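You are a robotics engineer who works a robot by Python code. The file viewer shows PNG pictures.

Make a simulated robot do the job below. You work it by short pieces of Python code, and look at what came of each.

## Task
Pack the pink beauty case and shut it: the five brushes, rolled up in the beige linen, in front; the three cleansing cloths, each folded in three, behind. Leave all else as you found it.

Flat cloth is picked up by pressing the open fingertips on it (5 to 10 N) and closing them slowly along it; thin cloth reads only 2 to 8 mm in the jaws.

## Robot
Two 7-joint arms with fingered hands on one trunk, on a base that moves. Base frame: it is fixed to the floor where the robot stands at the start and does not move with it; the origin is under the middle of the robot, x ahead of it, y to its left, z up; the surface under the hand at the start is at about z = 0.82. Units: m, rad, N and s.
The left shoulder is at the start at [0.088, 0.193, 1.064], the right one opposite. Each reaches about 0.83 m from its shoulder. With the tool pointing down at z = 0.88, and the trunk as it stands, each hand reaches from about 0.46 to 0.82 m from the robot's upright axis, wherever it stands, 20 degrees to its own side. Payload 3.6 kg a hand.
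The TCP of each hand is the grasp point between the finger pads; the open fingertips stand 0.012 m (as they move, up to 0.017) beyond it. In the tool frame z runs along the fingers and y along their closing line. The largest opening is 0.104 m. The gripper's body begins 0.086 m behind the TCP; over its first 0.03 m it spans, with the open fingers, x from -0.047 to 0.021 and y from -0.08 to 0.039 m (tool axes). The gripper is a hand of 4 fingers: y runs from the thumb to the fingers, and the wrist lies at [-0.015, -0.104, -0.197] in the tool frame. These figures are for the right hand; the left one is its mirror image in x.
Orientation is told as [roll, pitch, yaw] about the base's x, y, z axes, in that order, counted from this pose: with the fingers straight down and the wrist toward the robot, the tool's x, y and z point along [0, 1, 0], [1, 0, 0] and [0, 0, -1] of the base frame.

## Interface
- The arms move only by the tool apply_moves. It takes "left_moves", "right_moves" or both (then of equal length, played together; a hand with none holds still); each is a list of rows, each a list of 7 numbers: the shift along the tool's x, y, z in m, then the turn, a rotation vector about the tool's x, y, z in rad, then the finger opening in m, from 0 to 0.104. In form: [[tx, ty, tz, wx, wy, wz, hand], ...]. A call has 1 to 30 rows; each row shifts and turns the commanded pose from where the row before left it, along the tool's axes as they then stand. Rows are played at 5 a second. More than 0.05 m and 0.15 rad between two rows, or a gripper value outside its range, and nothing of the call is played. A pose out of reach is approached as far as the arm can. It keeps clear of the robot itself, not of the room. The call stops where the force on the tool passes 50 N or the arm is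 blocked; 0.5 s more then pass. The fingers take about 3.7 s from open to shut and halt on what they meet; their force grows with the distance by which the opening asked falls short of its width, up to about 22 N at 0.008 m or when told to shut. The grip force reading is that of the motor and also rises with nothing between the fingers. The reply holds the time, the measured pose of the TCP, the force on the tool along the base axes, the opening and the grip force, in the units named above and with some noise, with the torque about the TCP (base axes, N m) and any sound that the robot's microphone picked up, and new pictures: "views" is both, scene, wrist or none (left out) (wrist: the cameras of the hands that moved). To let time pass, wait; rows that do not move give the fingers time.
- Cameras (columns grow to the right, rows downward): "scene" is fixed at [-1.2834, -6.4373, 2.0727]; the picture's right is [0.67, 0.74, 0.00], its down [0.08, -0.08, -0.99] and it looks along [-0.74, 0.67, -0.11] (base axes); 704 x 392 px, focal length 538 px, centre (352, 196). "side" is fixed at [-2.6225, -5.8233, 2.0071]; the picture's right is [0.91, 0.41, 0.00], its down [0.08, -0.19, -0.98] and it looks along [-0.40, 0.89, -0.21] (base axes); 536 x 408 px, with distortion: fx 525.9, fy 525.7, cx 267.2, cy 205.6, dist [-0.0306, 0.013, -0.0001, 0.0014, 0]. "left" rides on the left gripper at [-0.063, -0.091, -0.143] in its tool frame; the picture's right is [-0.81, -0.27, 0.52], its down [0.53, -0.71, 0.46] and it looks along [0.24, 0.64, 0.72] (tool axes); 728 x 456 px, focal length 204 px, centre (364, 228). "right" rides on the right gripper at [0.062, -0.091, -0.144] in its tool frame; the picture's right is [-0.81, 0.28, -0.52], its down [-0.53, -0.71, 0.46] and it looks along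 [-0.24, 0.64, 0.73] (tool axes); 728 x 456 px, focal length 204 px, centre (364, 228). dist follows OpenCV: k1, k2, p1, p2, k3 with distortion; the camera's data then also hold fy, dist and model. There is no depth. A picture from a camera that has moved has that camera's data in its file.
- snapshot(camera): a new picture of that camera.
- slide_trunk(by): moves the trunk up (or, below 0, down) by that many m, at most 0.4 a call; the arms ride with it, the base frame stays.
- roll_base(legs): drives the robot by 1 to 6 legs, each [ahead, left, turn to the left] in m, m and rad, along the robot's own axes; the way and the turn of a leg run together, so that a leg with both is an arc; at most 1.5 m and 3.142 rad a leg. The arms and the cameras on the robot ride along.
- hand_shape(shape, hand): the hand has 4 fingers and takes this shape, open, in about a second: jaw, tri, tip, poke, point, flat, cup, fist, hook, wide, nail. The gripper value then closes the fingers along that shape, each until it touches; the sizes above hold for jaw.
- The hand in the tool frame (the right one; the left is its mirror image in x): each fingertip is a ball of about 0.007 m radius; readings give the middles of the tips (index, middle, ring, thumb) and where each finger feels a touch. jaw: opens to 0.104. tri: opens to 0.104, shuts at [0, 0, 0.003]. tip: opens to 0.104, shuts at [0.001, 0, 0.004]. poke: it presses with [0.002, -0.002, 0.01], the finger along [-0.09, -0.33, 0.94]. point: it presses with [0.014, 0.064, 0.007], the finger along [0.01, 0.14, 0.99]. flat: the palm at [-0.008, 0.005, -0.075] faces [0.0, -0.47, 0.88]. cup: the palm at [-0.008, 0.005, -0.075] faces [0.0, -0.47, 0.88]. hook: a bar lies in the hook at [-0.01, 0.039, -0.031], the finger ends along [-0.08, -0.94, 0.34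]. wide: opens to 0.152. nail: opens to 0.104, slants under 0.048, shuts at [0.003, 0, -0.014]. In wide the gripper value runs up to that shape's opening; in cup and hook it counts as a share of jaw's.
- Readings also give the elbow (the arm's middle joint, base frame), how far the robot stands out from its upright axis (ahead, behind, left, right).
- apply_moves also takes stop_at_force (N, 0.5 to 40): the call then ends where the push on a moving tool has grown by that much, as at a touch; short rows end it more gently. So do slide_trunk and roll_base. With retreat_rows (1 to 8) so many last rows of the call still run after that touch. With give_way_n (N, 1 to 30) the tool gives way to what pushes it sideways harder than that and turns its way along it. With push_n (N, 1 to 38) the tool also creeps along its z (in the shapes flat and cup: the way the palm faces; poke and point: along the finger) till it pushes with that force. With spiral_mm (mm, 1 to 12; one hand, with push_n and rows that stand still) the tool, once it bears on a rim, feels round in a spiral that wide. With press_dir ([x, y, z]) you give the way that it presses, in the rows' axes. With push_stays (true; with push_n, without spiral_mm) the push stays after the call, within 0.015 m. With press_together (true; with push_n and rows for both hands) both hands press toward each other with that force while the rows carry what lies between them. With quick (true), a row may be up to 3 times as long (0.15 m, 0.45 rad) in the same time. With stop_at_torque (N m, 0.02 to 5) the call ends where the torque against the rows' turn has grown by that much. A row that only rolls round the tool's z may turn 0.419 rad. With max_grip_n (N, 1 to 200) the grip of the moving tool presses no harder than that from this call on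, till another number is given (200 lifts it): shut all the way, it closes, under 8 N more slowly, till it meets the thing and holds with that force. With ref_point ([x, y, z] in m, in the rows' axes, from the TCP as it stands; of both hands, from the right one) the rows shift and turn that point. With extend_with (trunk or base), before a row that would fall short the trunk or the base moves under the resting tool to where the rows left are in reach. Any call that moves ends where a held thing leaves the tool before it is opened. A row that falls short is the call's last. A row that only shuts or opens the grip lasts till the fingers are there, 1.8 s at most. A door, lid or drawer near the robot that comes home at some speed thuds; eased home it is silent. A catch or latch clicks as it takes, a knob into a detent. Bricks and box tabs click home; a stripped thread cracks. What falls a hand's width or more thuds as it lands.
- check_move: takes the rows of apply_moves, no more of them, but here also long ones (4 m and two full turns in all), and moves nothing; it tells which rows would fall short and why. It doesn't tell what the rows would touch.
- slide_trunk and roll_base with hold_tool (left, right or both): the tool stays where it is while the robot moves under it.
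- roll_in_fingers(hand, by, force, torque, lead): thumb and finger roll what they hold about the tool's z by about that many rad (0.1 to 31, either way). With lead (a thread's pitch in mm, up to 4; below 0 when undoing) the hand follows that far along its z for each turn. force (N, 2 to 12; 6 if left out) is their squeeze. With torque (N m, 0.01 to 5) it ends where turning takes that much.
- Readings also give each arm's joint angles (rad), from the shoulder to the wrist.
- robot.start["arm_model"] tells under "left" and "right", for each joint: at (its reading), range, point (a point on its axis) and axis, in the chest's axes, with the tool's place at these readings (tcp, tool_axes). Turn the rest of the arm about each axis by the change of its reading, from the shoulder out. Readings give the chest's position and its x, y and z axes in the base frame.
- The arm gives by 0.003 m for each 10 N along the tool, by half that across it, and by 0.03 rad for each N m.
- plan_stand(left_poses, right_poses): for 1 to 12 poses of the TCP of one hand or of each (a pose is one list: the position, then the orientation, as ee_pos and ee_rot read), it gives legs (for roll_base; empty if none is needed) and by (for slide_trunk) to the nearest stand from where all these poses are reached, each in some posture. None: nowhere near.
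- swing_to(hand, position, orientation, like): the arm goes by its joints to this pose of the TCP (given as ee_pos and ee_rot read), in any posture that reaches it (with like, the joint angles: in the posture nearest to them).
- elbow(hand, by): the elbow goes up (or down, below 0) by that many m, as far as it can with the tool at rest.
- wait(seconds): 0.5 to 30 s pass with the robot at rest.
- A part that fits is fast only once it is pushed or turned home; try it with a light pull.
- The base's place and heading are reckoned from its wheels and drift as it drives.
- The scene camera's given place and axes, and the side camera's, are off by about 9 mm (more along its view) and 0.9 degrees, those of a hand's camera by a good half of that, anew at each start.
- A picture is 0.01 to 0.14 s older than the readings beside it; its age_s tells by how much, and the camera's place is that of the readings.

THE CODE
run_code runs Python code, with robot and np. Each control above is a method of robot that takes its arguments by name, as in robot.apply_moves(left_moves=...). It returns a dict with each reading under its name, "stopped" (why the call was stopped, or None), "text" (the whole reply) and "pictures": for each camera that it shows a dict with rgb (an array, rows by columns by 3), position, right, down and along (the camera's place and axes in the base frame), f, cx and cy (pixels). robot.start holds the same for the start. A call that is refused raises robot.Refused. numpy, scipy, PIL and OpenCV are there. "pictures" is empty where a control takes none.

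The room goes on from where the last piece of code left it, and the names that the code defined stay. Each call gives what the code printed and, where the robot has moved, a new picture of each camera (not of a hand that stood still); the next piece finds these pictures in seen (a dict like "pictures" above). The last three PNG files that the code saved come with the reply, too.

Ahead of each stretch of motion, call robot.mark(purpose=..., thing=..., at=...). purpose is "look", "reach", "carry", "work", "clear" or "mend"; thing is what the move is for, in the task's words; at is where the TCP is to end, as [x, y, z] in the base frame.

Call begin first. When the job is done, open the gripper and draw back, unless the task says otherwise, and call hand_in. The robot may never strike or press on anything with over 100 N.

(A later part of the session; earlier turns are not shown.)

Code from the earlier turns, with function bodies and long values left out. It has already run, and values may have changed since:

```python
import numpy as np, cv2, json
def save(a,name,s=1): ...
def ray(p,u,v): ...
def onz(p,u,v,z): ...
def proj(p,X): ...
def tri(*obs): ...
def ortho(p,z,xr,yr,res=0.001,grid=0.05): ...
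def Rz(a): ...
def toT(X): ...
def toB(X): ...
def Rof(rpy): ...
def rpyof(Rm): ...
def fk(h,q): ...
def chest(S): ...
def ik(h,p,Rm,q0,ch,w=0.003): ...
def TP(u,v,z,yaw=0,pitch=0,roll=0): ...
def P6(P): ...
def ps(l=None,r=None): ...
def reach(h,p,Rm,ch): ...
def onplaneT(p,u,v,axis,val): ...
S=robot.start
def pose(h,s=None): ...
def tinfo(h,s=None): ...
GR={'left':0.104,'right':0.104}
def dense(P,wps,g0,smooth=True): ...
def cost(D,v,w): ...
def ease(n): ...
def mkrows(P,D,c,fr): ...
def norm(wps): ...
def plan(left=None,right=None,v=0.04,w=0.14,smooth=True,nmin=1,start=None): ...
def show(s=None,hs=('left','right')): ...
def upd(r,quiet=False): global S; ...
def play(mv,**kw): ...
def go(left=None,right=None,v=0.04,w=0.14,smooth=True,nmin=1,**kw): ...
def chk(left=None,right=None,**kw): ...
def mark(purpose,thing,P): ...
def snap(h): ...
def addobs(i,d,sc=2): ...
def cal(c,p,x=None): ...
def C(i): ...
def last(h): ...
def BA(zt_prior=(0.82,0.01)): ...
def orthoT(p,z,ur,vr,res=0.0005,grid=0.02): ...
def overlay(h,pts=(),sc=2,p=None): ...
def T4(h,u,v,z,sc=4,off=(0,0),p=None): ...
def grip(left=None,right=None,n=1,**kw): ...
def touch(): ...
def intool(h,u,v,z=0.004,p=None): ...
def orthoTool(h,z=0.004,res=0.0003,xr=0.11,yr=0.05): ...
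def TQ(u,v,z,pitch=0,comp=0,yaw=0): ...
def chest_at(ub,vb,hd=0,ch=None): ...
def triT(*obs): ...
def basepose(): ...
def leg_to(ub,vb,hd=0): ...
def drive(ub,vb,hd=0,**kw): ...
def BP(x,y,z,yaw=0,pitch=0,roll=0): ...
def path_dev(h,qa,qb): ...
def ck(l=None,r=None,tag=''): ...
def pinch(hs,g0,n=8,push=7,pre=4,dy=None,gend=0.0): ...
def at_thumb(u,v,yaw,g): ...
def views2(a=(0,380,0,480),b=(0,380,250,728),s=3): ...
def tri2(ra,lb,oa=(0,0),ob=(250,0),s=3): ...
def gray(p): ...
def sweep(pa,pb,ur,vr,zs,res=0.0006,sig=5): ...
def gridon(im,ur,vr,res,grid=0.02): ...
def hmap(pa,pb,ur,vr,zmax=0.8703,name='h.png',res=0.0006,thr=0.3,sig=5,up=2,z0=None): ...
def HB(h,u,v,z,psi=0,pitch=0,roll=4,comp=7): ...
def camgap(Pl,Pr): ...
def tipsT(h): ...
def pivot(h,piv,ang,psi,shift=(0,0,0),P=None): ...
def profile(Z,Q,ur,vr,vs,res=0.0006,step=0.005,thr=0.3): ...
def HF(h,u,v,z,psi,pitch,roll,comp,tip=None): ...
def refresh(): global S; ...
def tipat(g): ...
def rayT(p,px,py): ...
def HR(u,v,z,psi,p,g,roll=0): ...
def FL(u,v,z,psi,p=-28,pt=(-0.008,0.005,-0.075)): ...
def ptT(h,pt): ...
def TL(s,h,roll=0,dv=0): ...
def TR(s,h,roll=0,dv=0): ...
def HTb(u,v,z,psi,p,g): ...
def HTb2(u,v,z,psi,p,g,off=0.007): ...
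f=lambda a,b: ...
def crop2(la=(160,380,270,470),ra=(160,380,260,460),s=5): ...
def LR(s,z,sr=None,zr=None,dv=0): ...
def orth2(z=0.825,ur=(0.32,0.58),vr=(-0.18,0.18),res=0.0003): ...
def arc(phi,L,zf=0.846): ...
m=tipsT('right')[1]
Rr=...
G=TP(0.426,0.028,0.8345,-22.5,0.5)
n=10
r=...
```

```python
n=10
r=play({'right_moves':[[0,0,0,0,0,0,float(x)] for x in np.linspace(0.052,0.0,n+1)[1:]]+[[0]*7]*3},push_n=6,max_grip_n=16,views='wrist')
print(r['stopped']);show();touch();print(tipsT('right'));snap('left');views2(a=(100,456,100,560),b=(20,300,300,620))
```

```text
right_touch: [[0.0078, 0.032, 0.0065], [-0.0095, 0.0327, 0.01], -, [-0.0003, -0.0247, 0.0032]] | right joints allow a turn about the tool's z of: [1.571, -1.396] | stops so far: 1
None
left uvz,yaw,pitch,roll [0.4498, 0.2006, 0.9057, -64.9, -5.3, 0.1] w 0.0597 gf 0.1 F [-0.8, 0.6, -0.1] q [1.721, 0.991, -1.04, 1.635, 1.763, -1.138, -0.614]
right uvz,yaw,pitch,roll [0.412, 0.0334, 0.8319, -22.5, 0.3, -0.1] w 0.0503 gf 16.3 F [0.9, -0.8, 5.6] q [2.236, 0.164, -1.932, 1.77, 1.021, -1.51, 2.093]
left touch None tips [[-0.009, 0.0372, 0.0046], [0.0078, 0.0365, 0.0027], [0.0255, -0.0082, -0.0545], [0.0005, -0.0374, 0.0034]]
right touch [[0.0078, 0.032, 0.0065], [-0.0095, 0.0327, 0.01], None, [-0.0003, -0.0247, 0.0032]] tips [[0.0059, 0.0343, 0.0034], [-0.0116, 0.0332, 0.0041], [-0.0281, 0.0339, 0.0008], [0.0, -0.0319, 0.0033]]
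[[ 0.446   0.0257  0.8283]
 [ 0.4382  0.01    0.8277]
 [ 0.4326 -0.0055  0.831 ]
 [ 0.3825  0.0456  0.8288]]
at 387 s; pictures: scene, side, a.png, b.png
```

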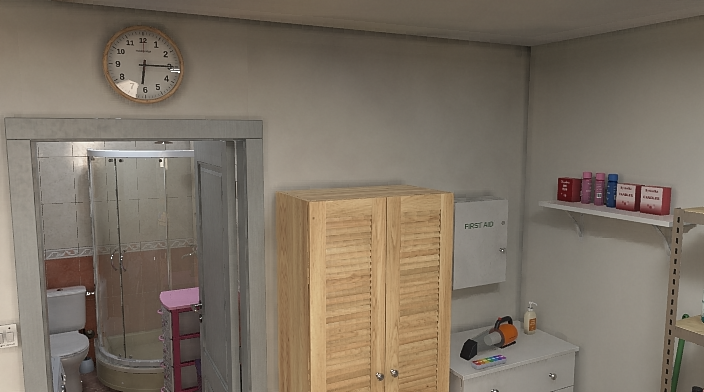

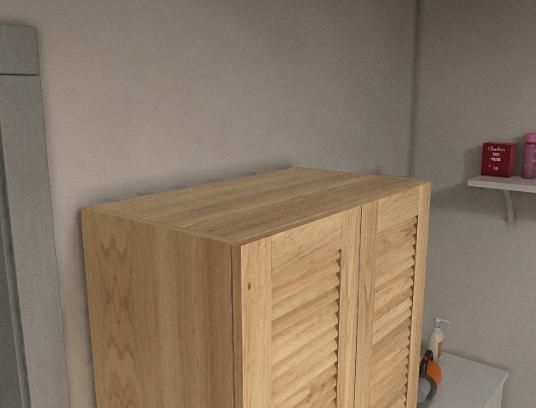

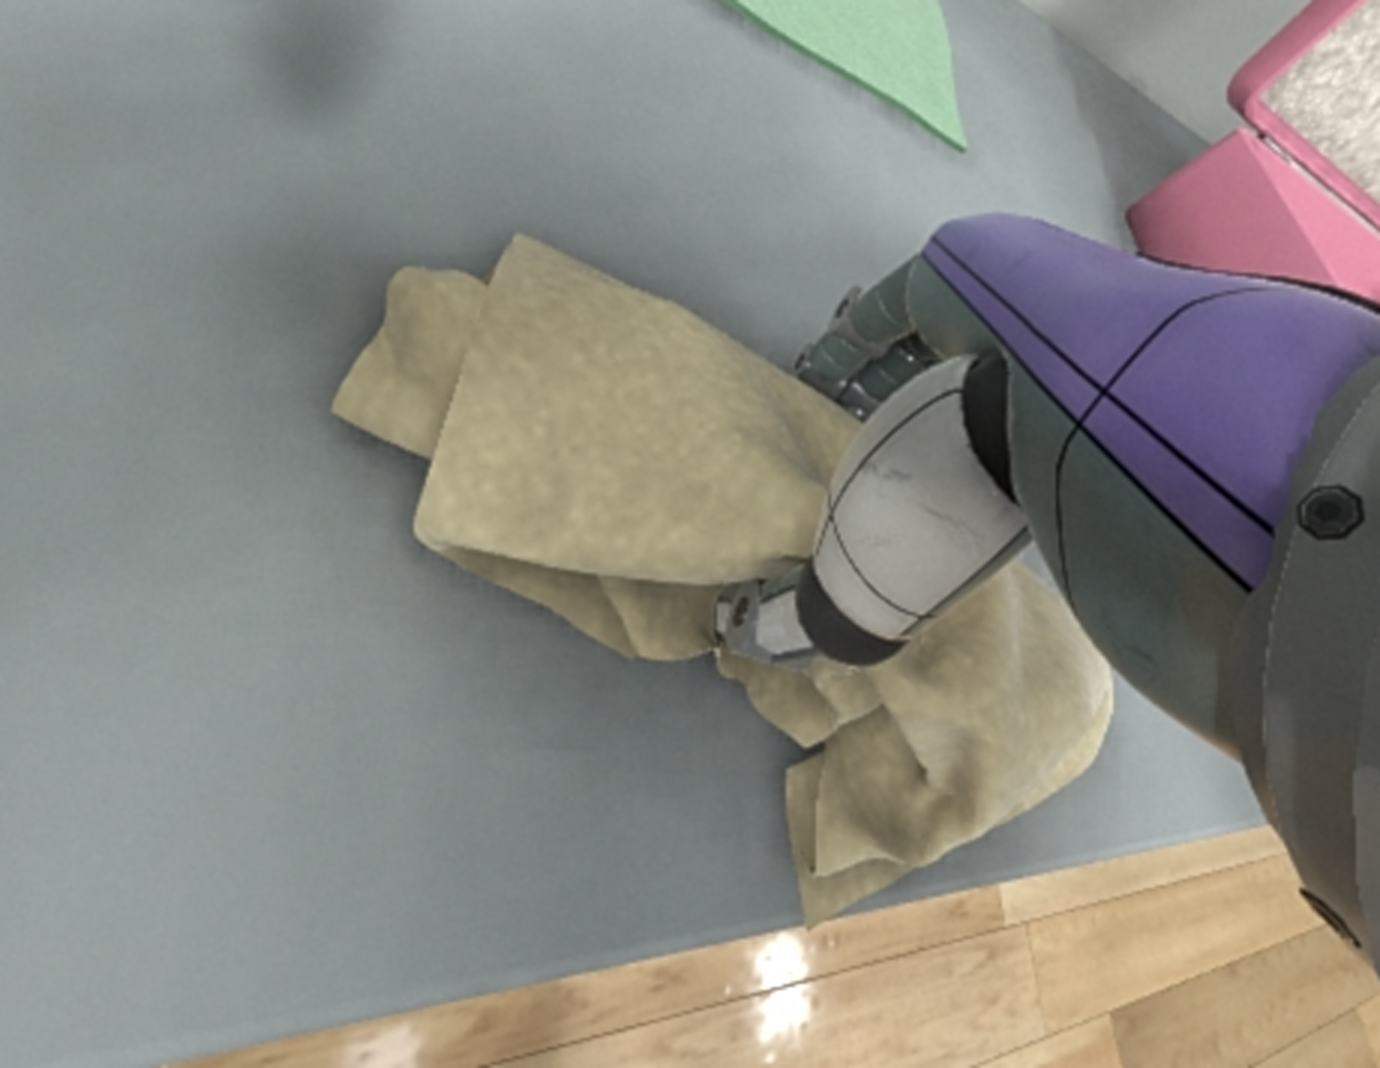

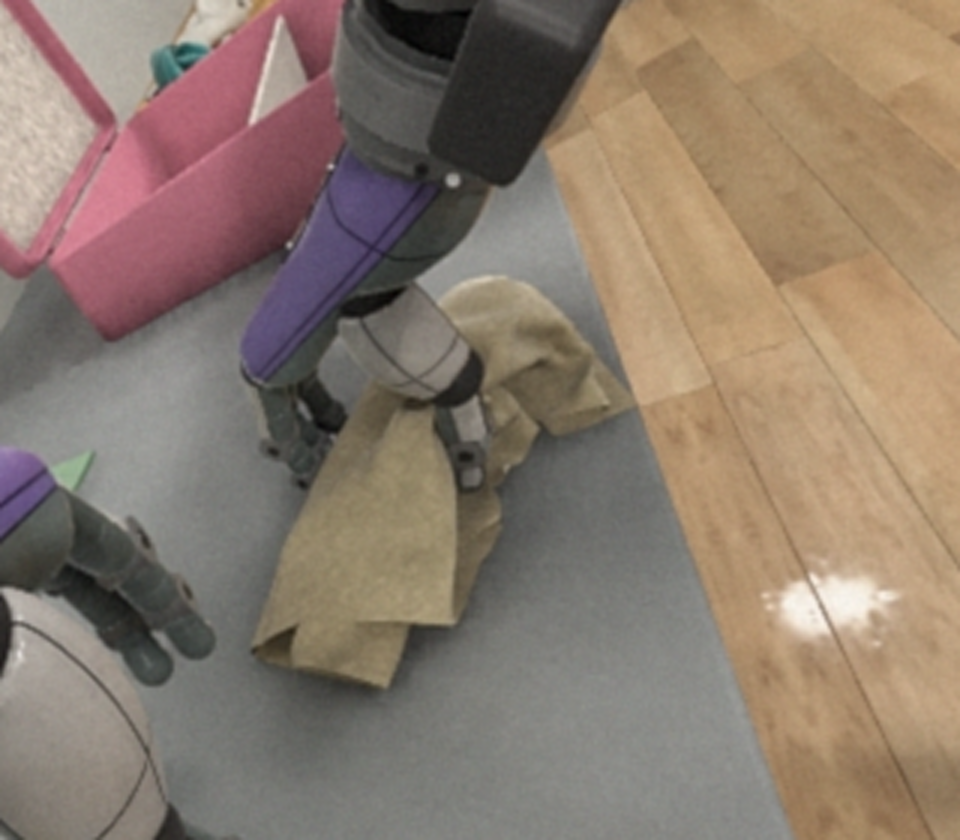

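```python
GR['right']=0.0
mark('carry','brushes rolled in the linen',TP(0.43,0.028,0.862))
r=go(right=[TP(0.415,0.032,0.845,-22.5,0.3),TP(0.43,0.028,0.862,-20,0)],v=0.006,views='wrist')
print(r['stopped']);show();touch();print(tipsT('right'));snap('left');views2(a=(100,456,100,560),b=(20,300,300,620))
```

```text
right joints allow a turn about the tool's z of: [1.92, -3.316] | stops so far: 1
None
left uvz,yaw,pitch,roll [0.4501, 0.2007, 0.9056, -64.9, -5.3, 0.1] w 0.0597 gf 0.1 F [-0.6, 0.7, 0.3] q [1.721, 0.991, -1.04, 1.635, 1.763, -1.138, -0.614]
right uvz,yaw,pitch,roll [0.4292, 0.0283, 0.8585, -20.4, 0.4, -0.3] w 0.0168 gf 16.2 F [0.1, 0.2, -0.5] q [2.276, 0.201, -1.892, 1.749, 1.052, -1.491, 1.983]
left touch None tips [[-0.009, 0.0372, 0.0046], [0.0078, 0.0365, 0.0027], [0.0255, -0.0082, -0.0545], [0.0005, -0.0374, 0.0034]]
right touch None tips [[0.0063, 0.0122, 0.0025], [-0.0105, 0.0127, 0.0021], [-0.0279, 0.022, -0.0004], [0.001, -0.002, -0.0017]]
[[ 0.4429  0.0299  0.8559]
 [ 0.4375  0.014   0.8564]
 [ 0.4401 -0.0055  0.8589]
 [ 0.4277  0.0299  0.8602]]
at 390 s; pictures: scene, right, side, a.png, b.png
```

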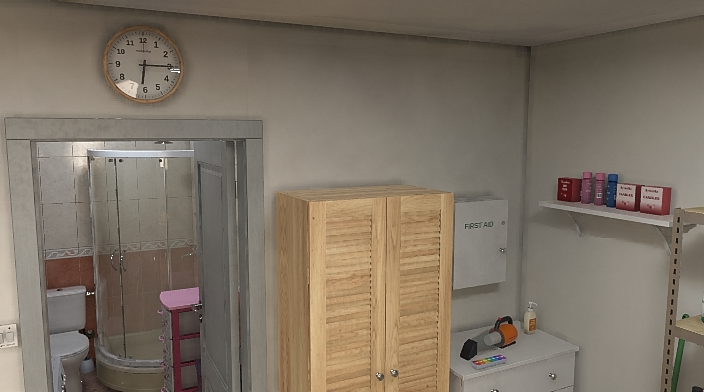

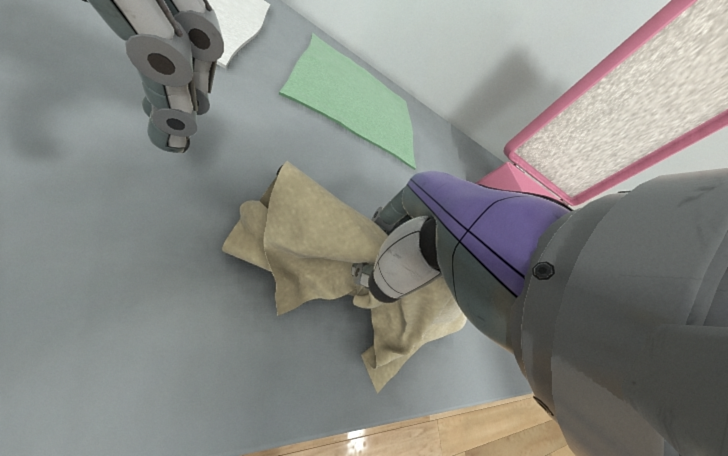

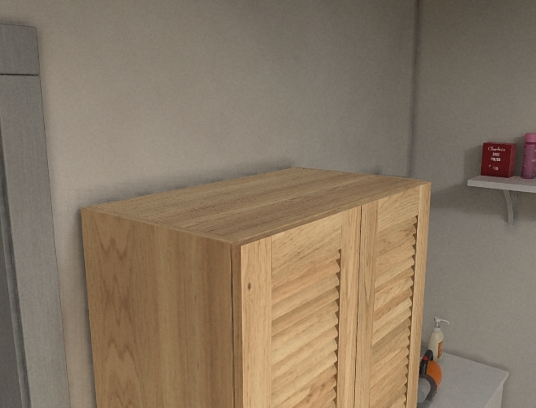

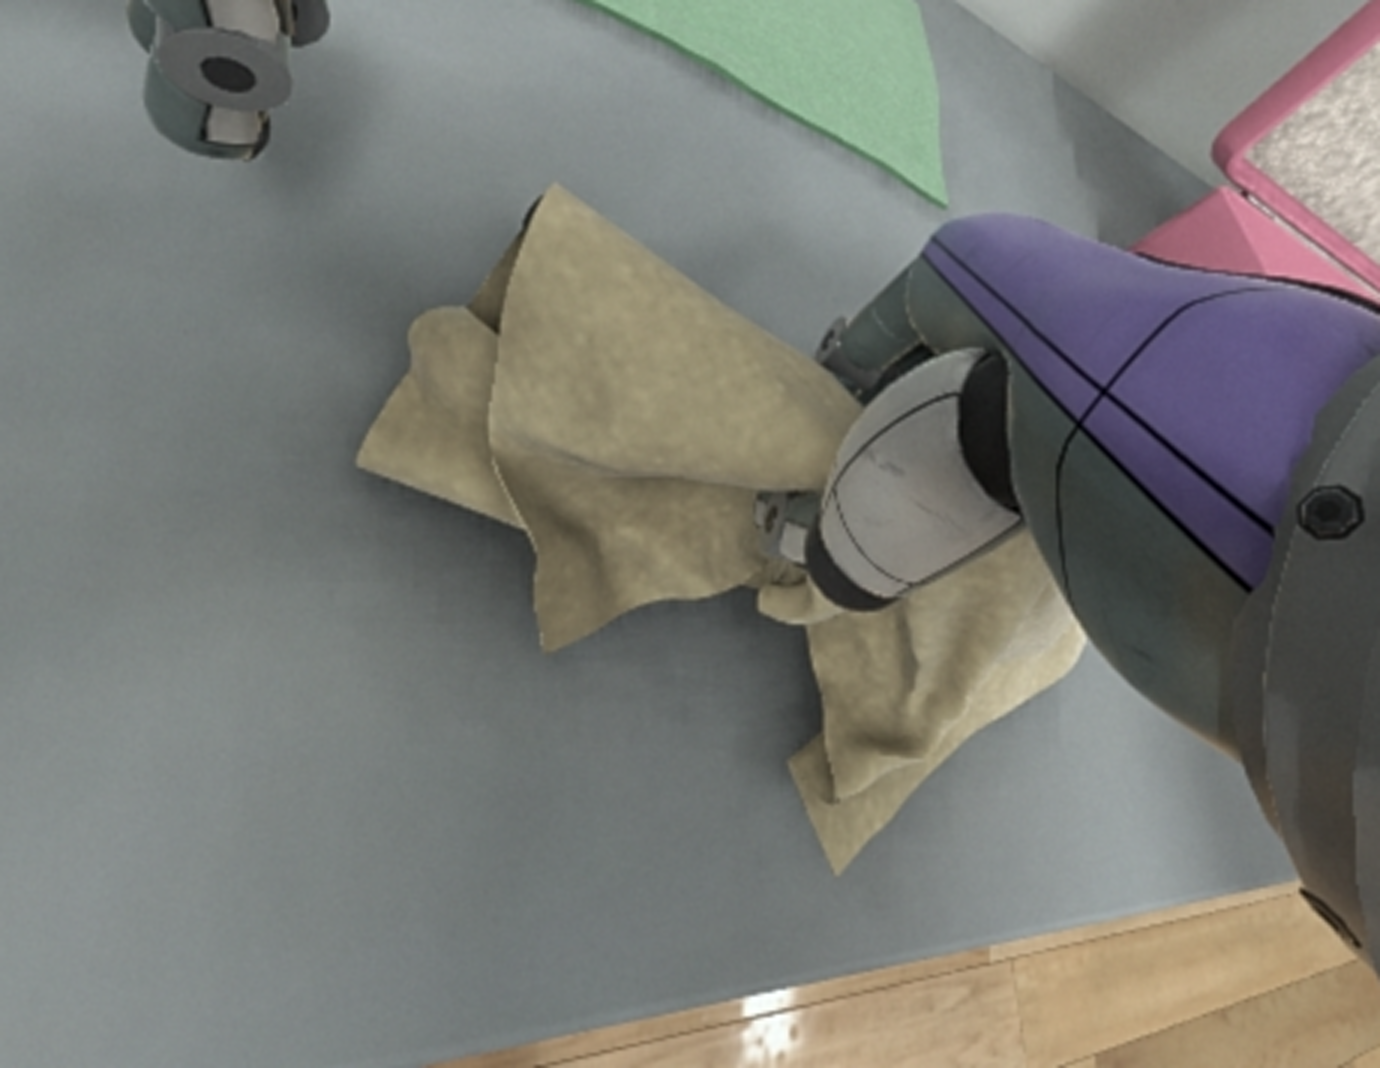

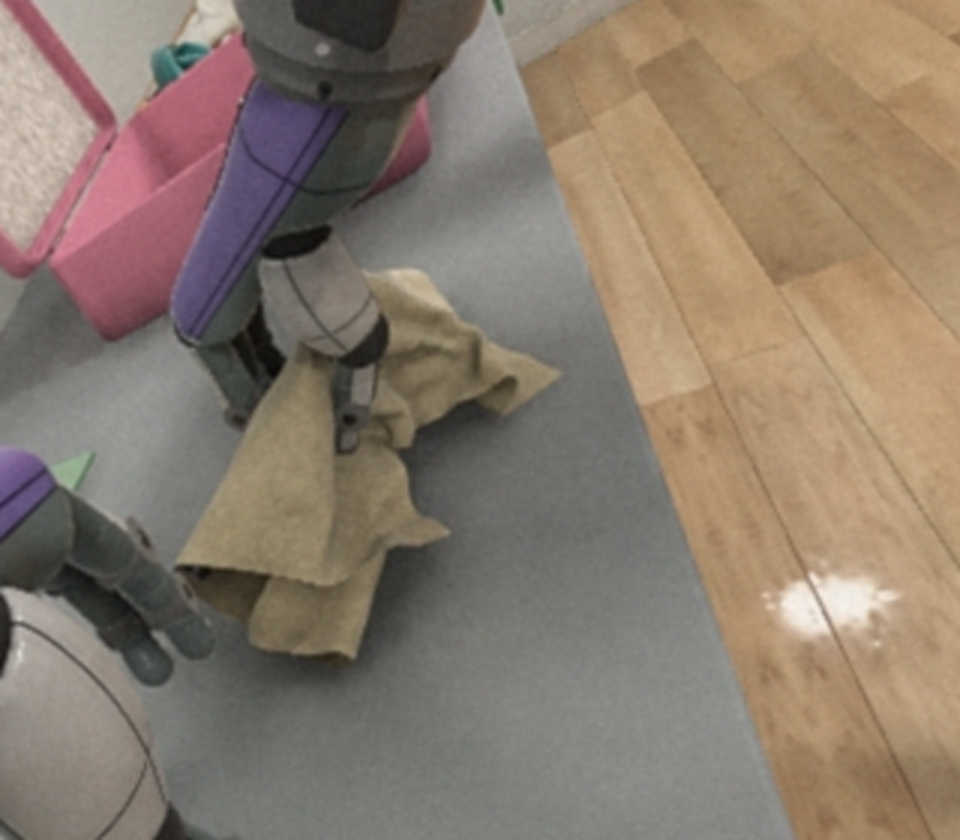

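```python
save(last('left')['rgb'][90:260,340:500],'a.png',7)
save(last('right')['rgb'][140:330,200:400],'b.png',6)
f=lambda a,b:tri2(a,b,oa=(100,100),ob=(300,20),s=3)
print('crest',f((555,183),(178,567)))
print('head',f((532,212),(200,574)))
print('inner rear corner',f((357,463),(355,657)))
print('flap corner',f((412,330),(248,640)))
print('tail l corner',f((545,651),(450,536)))
print('tail r corner',f((838,875),(561,373)))
print(S['right_moment'])
```

```text
crest (array([0.4871, 0.1082, 0.8867]), 0.0008)
head (array([0.4786, 0.1115, 0.8827]), 0.0012)
inner rear corner (array([0.4292, 0.1333, 0.8333]), 0.0007)
flap corner (array([0.4631, 0.1302, 0.853 ]), 0.0051)
tail l corner (array([0.3888, 0.0821, 0.8327]), 0.0007)
tail r corner (array([ 0.3355, -0.0099,  0.8206]), 0.0011)
[-0.02, 0.05, -0.04]
at 390 s; pictures: a.png, b.png
```

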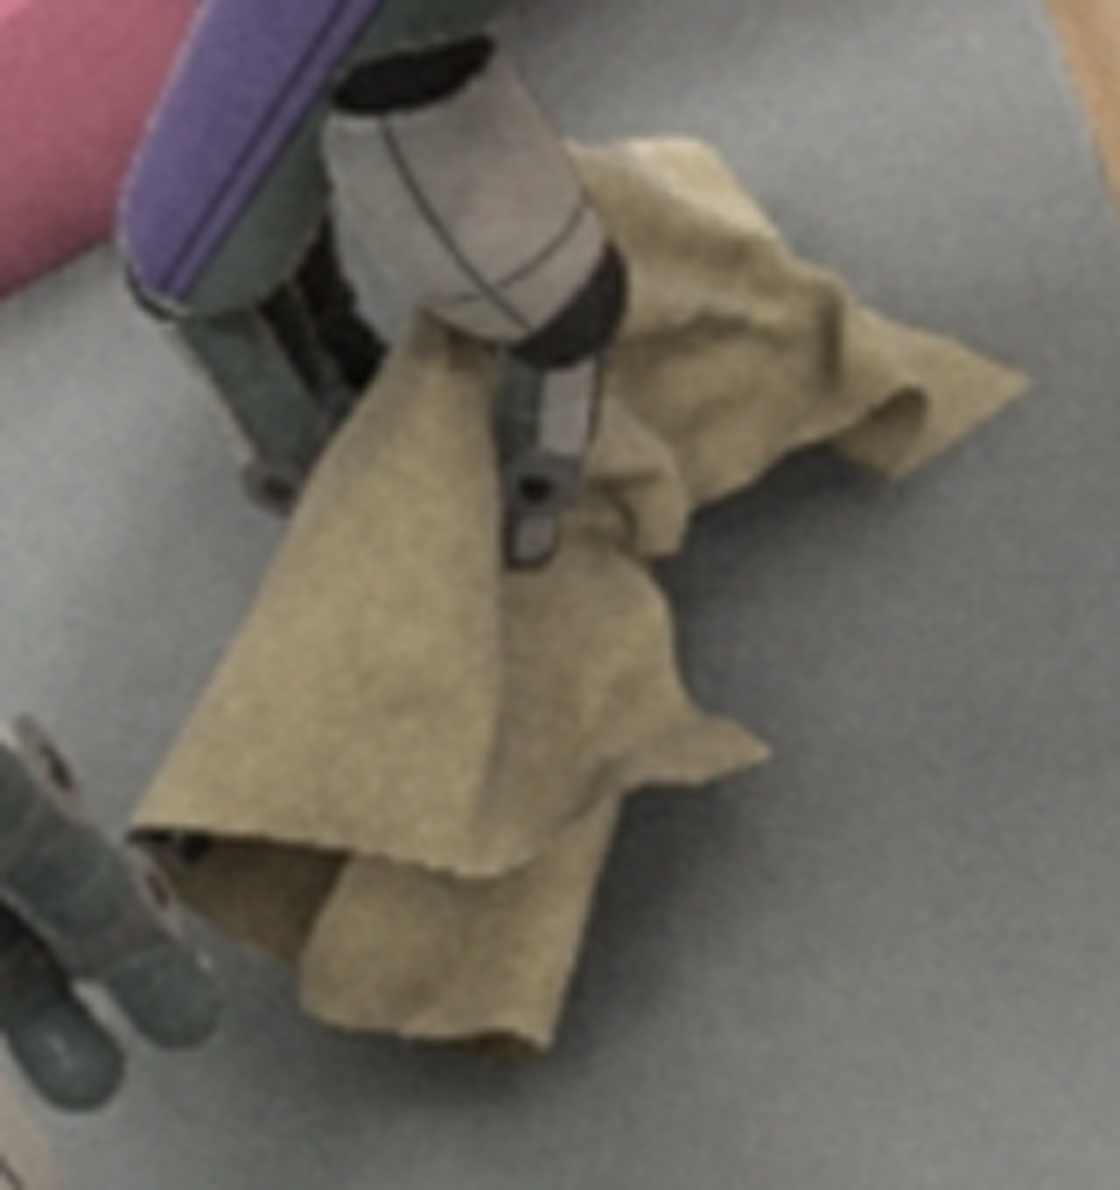

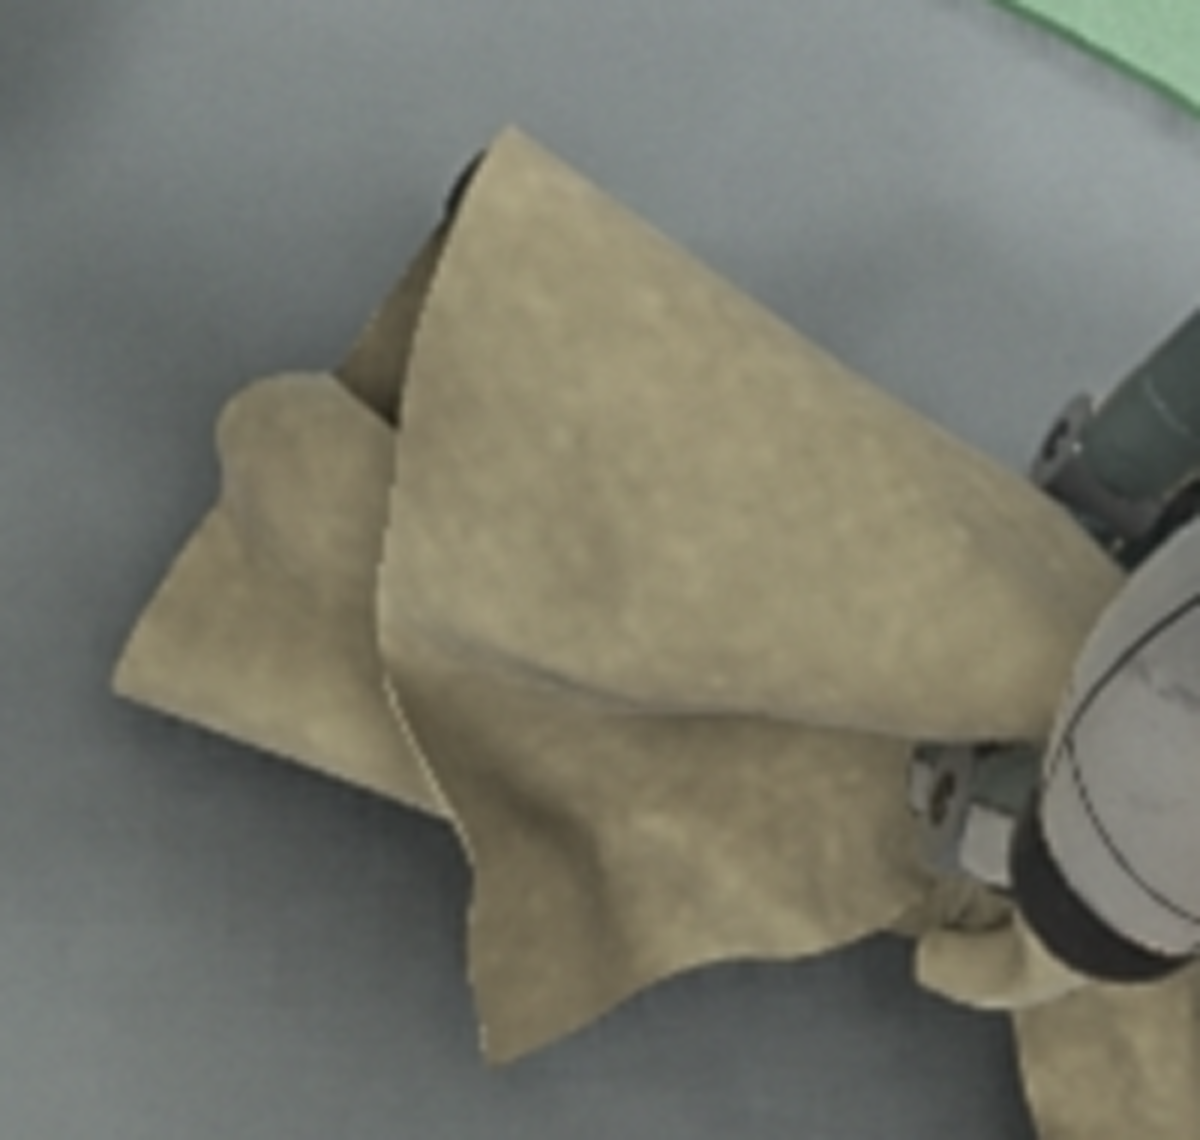

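```python
Rr=[TP(0.46,0.028,0.858,-10,0),TP(0.487,0.028,0.85,-1,0)]
mark('mend','brushes rolled in the linen',Rr[-1])
r=go(right=Rr,v=0.01,w=0.06,views='wrist',stop_at_force=5)
print(r['stopped']);show();touch();print(tipsT('right'));snap('left');views2(a=(100,456,100,560),b=(20,300,280,600))
```

```text
right joints allow a turn about the tool's z of: [1.571, -2.094] | stops so far: 1
None
left uvz,yaw,pitch,roll [0.4498, 0.2006, 0.9057, -64.9, -5.3, 0.1] w 0.0597 gf 0.0 F [-0.6, 0.7, 0.1] q [1.717, 0.991, -1.04, 1.634, 1.763, -1.136, -0.616]
right uvz,yaw,pitch,roll [0.486, 0.0278, 0.8511, -0.9, 0.0, 0.2] w 0.0066 gf 15.9 F [0.5, 0.4, 2.1] q [2.246, 0.267, -1.913, 1.602, 0.991, -1.164, 1.56]
left touch None tips [[-0.009, 0.0372, 0.0046], [0.0078, 0.0365, 0.0027], [0.0255, -0.0082, -0.0545], [0.0005, -0.0374, 0.0034]]
right touch None tips [[0.0055, 0.0123, 0.0041], [-0.0114, 0.0087, 0.0034], [-0.0272, 0.0122, -0.0011], [0.0009, -0.0012, 0.0003]]
[[0.4984 0.0331 0.847 ]
 [0.4946 0.0163 0.8477]
 [0.4978 0.0004 0.8521]
 [0.4849 0.0287 0.8508]]
at 393 s; pictures: scene, right, side, a.png, b.png
```

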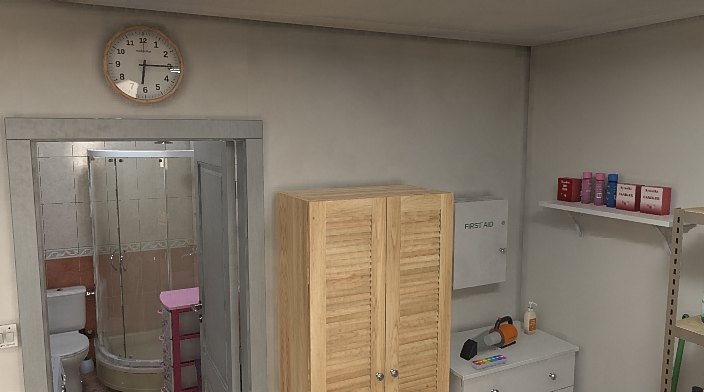

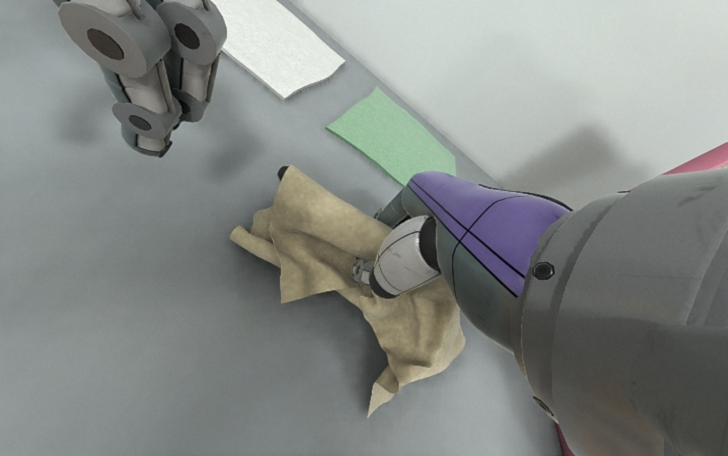

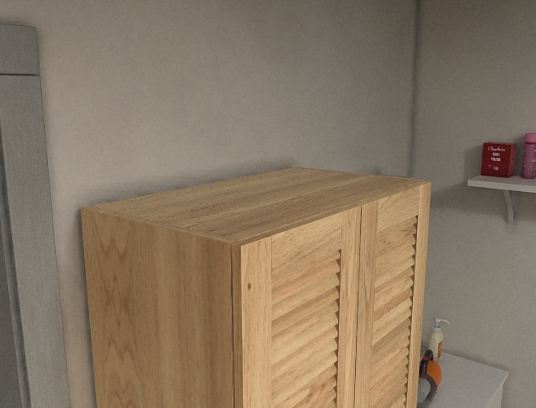

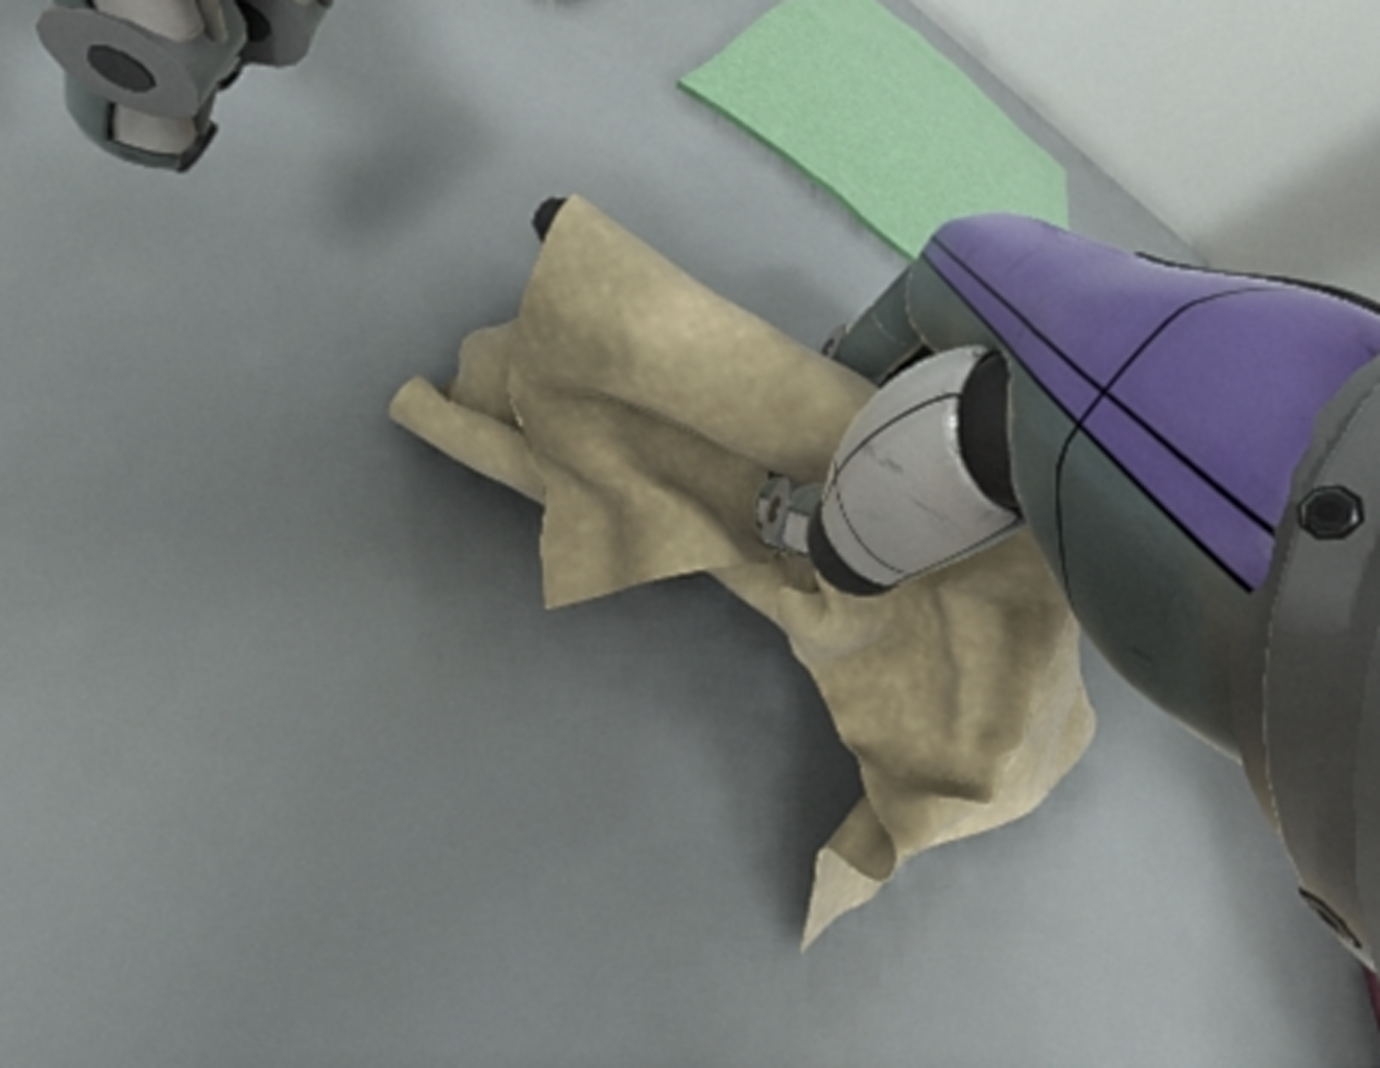

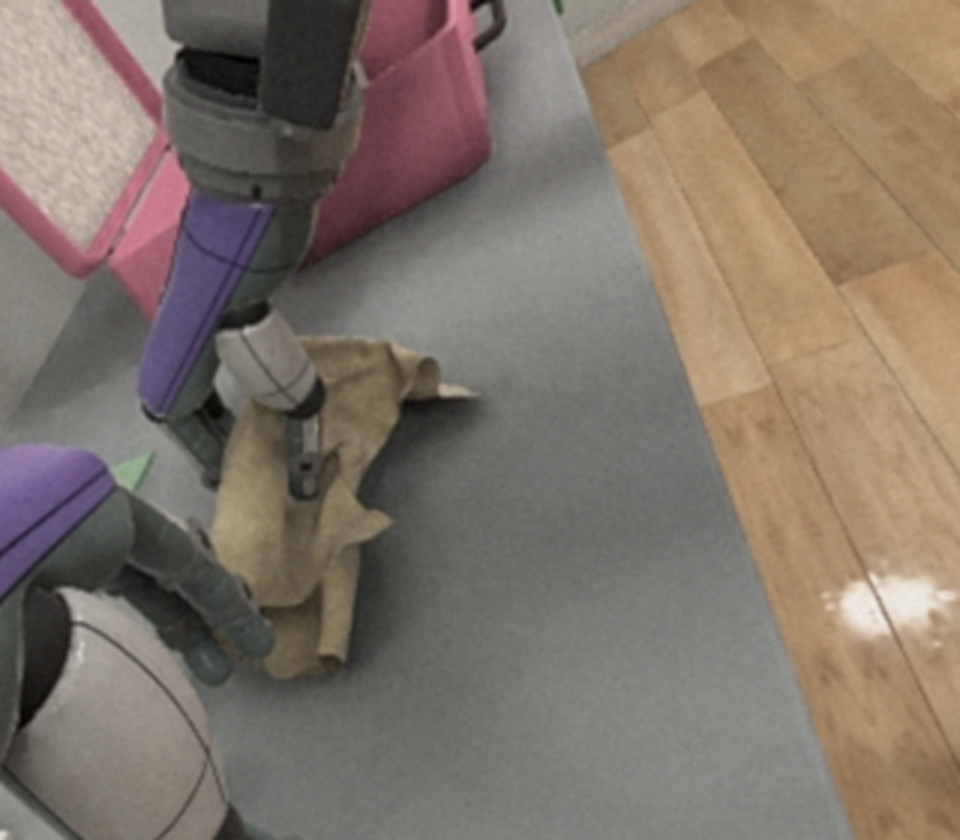

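```python
Rr=[(TP(0.496,0.028,0.851,-1,0),0.025),(TP(0.50,0.028,0.856,-1,0),0.06),(TP(0.495,0.0,0.915,5,0),0.075)]
mark('clear','brushes rolled in the linen',Rr[-1][0])
r=go(right=Rr,v=0.012,w=0.1,views='wrist',max_grip_n=200,nmin=14)
print(r['stopped']);show();touch();snap('left');views2(a=(100,456,100,560),b=(20,300,280,600))
save(np.vstack([orthoT(last(h),0.828,(0.34,0.58),(-0.15,0.17),0.0004) for h in('left','right')]),'c.png',1)
```

```text
right joints allow a turn about the tool's z of: [1.745, -1.92] | stops so far: 1
None
left uvz,yaw,pitch,roll [0.45, 0.2006, 0.9052, -64.9, -5.3, 0.0] w 0.0597 gf 0.0 F [-0.6, 0.7, 0.0] q [1.716, 0.991, -1.042, 1.634, 1.763, -1.134, -0.618]
right uvz,yaw,pitch,roll [0.4958, 0.0004, 0.9144, 4.8, -0.2, 0.1] w 0.0753 gf 0.1 F [0.6, 0.3, 0.3] q [2.36, 0.382, -1.868, 1.648, 1.122, -1.122, 1.344]
left touch None tips [[-0.009, 0.0372, 0.0046], [0.0078, 0.0365, 0.0027], [0.0255, -0.0082, -0.0545], [0.0005, -0.0374, 0.0034]]
right touch None tips [[0.0061, 0.0431, 0.0039], [-0.0108, 0.0455, 0.0042], [-0.0284, 0.0451, 0.0], [0.0001, -0.0453, 0.0026]]
at 397 s; pictures: scene, right, side, a.png, b.png, c.png
```

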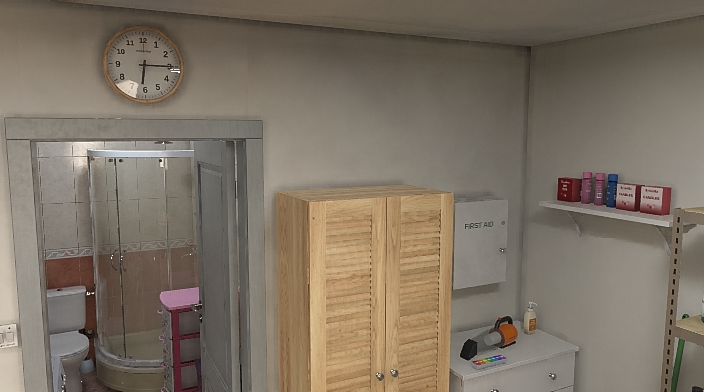

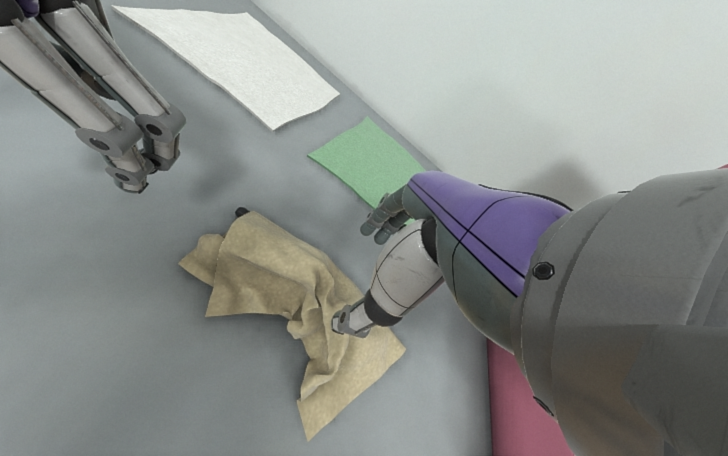

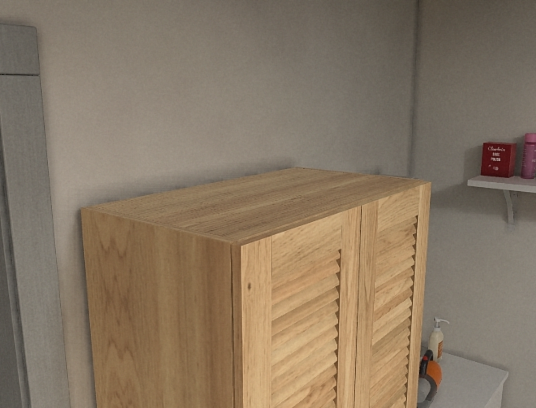

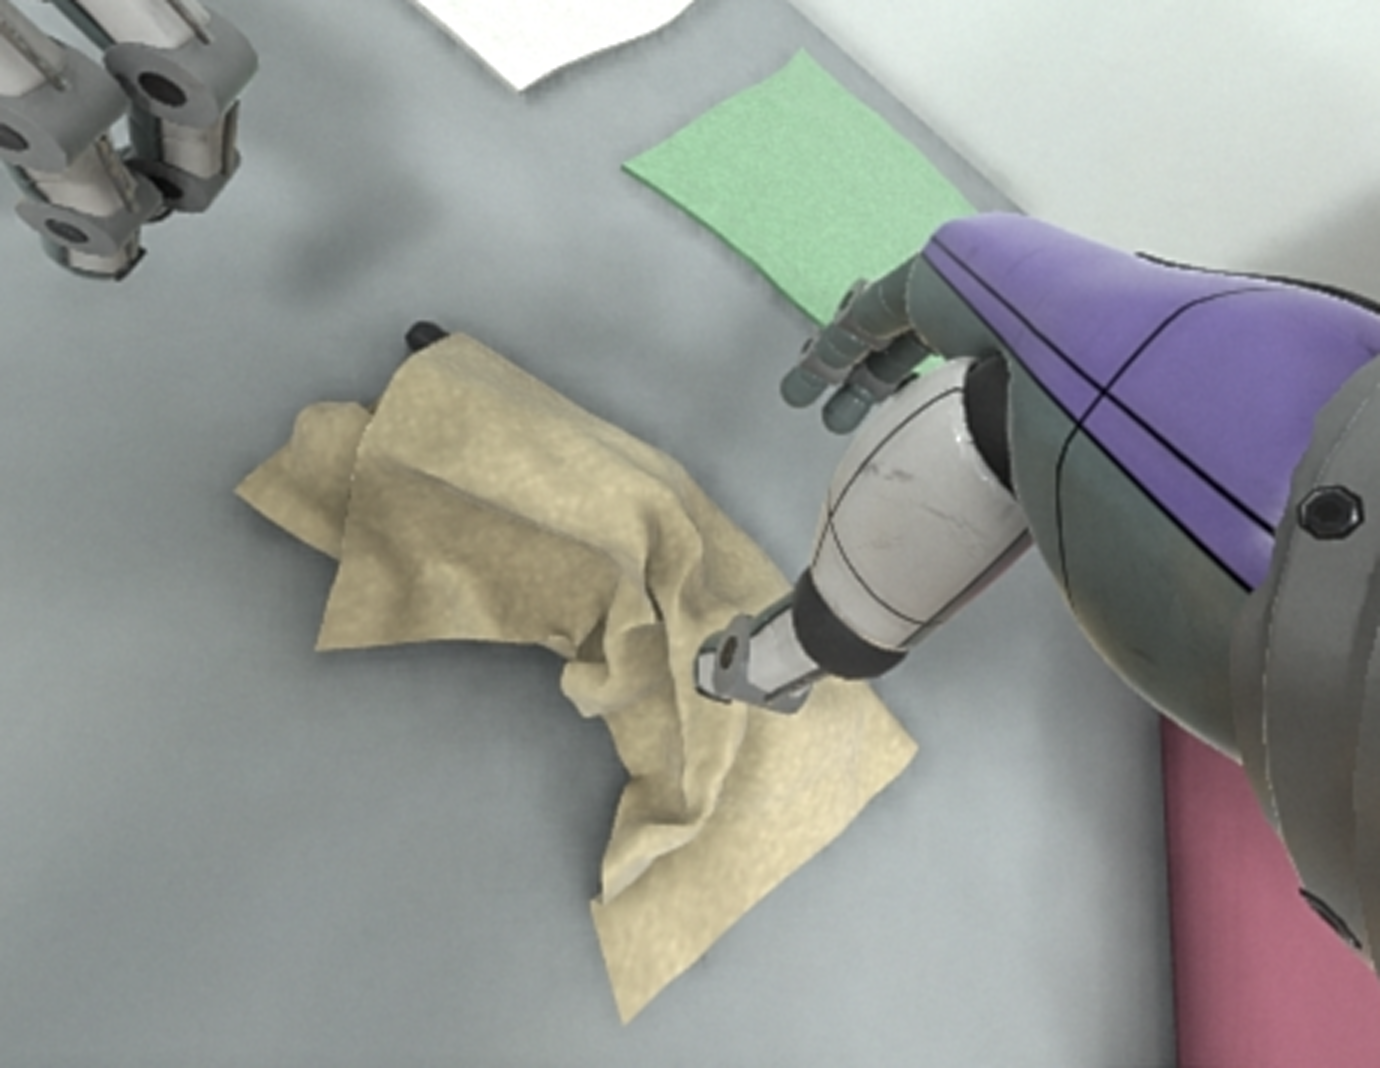

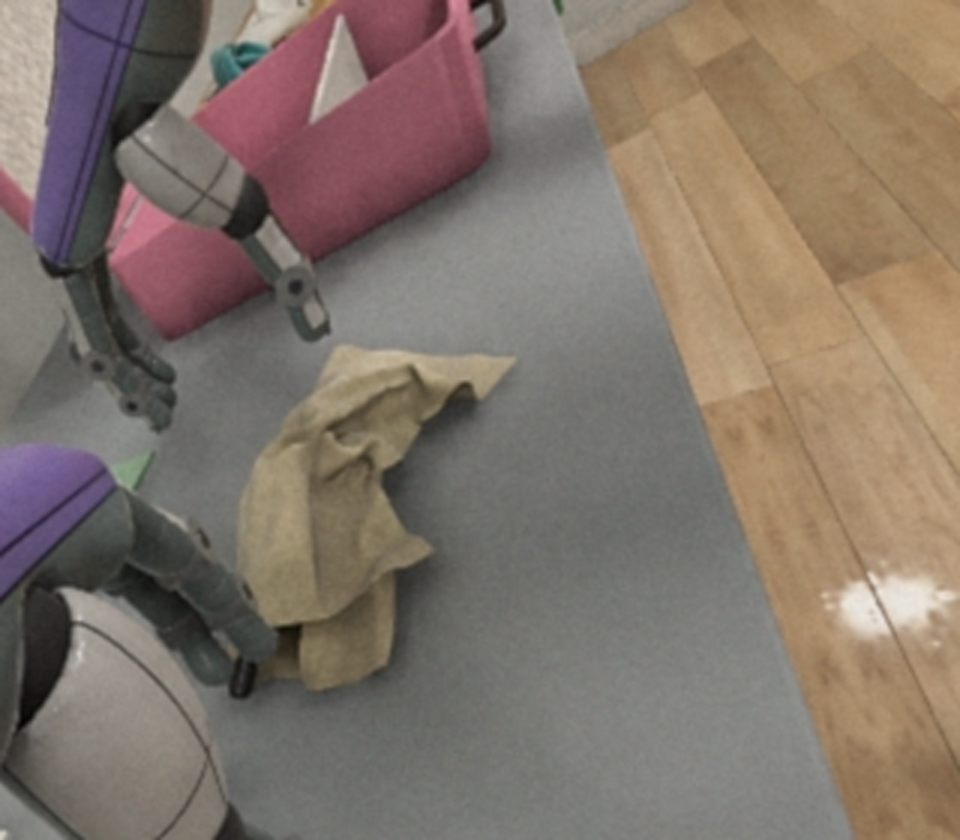

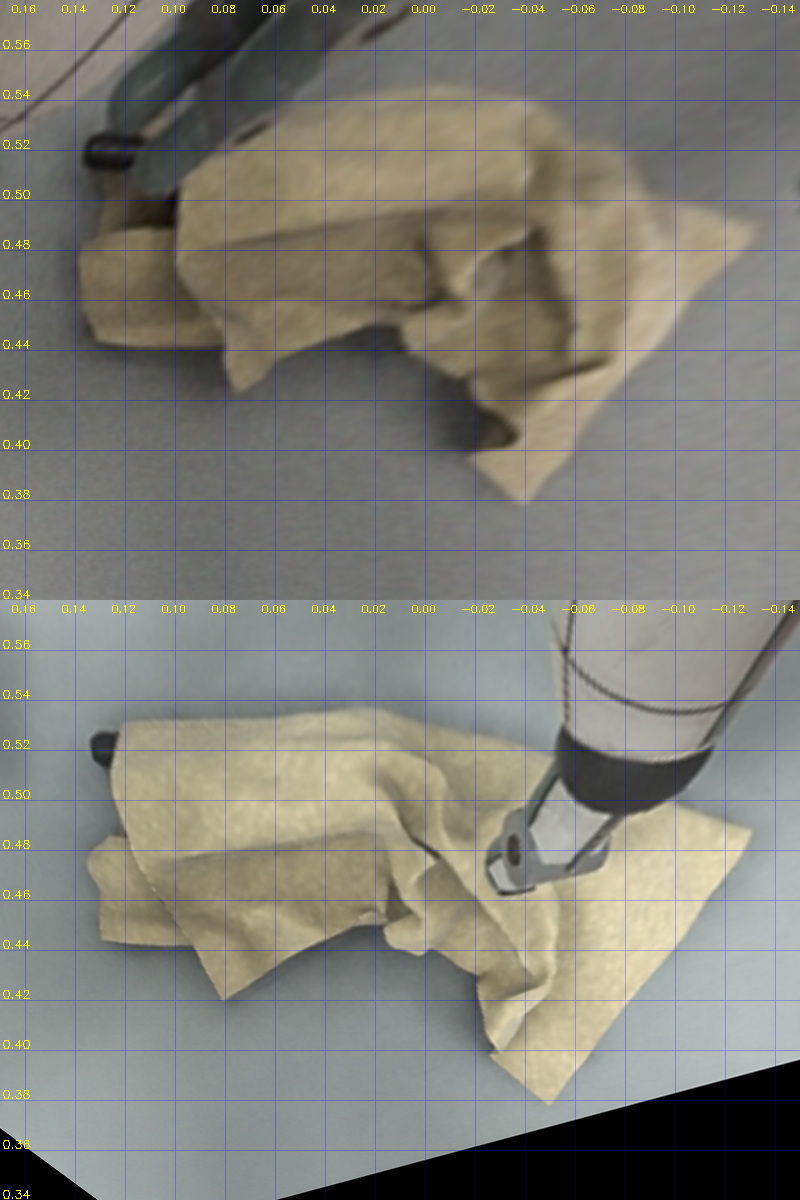

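```python
f=lambda a,b:tri2(a,b,oa=(100,100),ob=(280,20),s=3)
print('head end',f((410,333),(240,697)))
print('head mid',f((425,335),(242,680)))
print('inner rear corner',f((235,491),(387,662)))
print('tail l corner',f((317,651),(434,549)))
print('tail r corner',f((625,1024),(517,357)))
print('front r',f((918,746),(338,345)))
print('crest l',f((358,462),(315,620)))
print('top l',f((405,365),(272,622)))
save(last('left')['rgb'][170:270,335:435],'a.png',10)
save(last('right')['rgb'][195:330,170:310],'b.png',8)
```

```text
head end (array([0.5207, 0.1339, 0.8251]), 0.0006)
head mid (array([0.5192, 0.1275, 0.8301]), 0.0009)
inner rear corner (array([0.4445, 0.1295, 0.8271]), 0.0001)
tail l corner (array([0.4201, 0.0799, 0.8342]), 0.0008)
tail r corner (array([ 0.3782, -0.0534,  0.8192]), 0.0007)
front r (array([ 0.4869, -0.1288,  0.8299]), 0.0004)
crest l (array([0.4697, 0.1092, 0.8404]), 0.004)
top l (array([0.4915, 0.1153, 0.8542]), 0.003)
at 397 s; pictures: a.png, b.png
```

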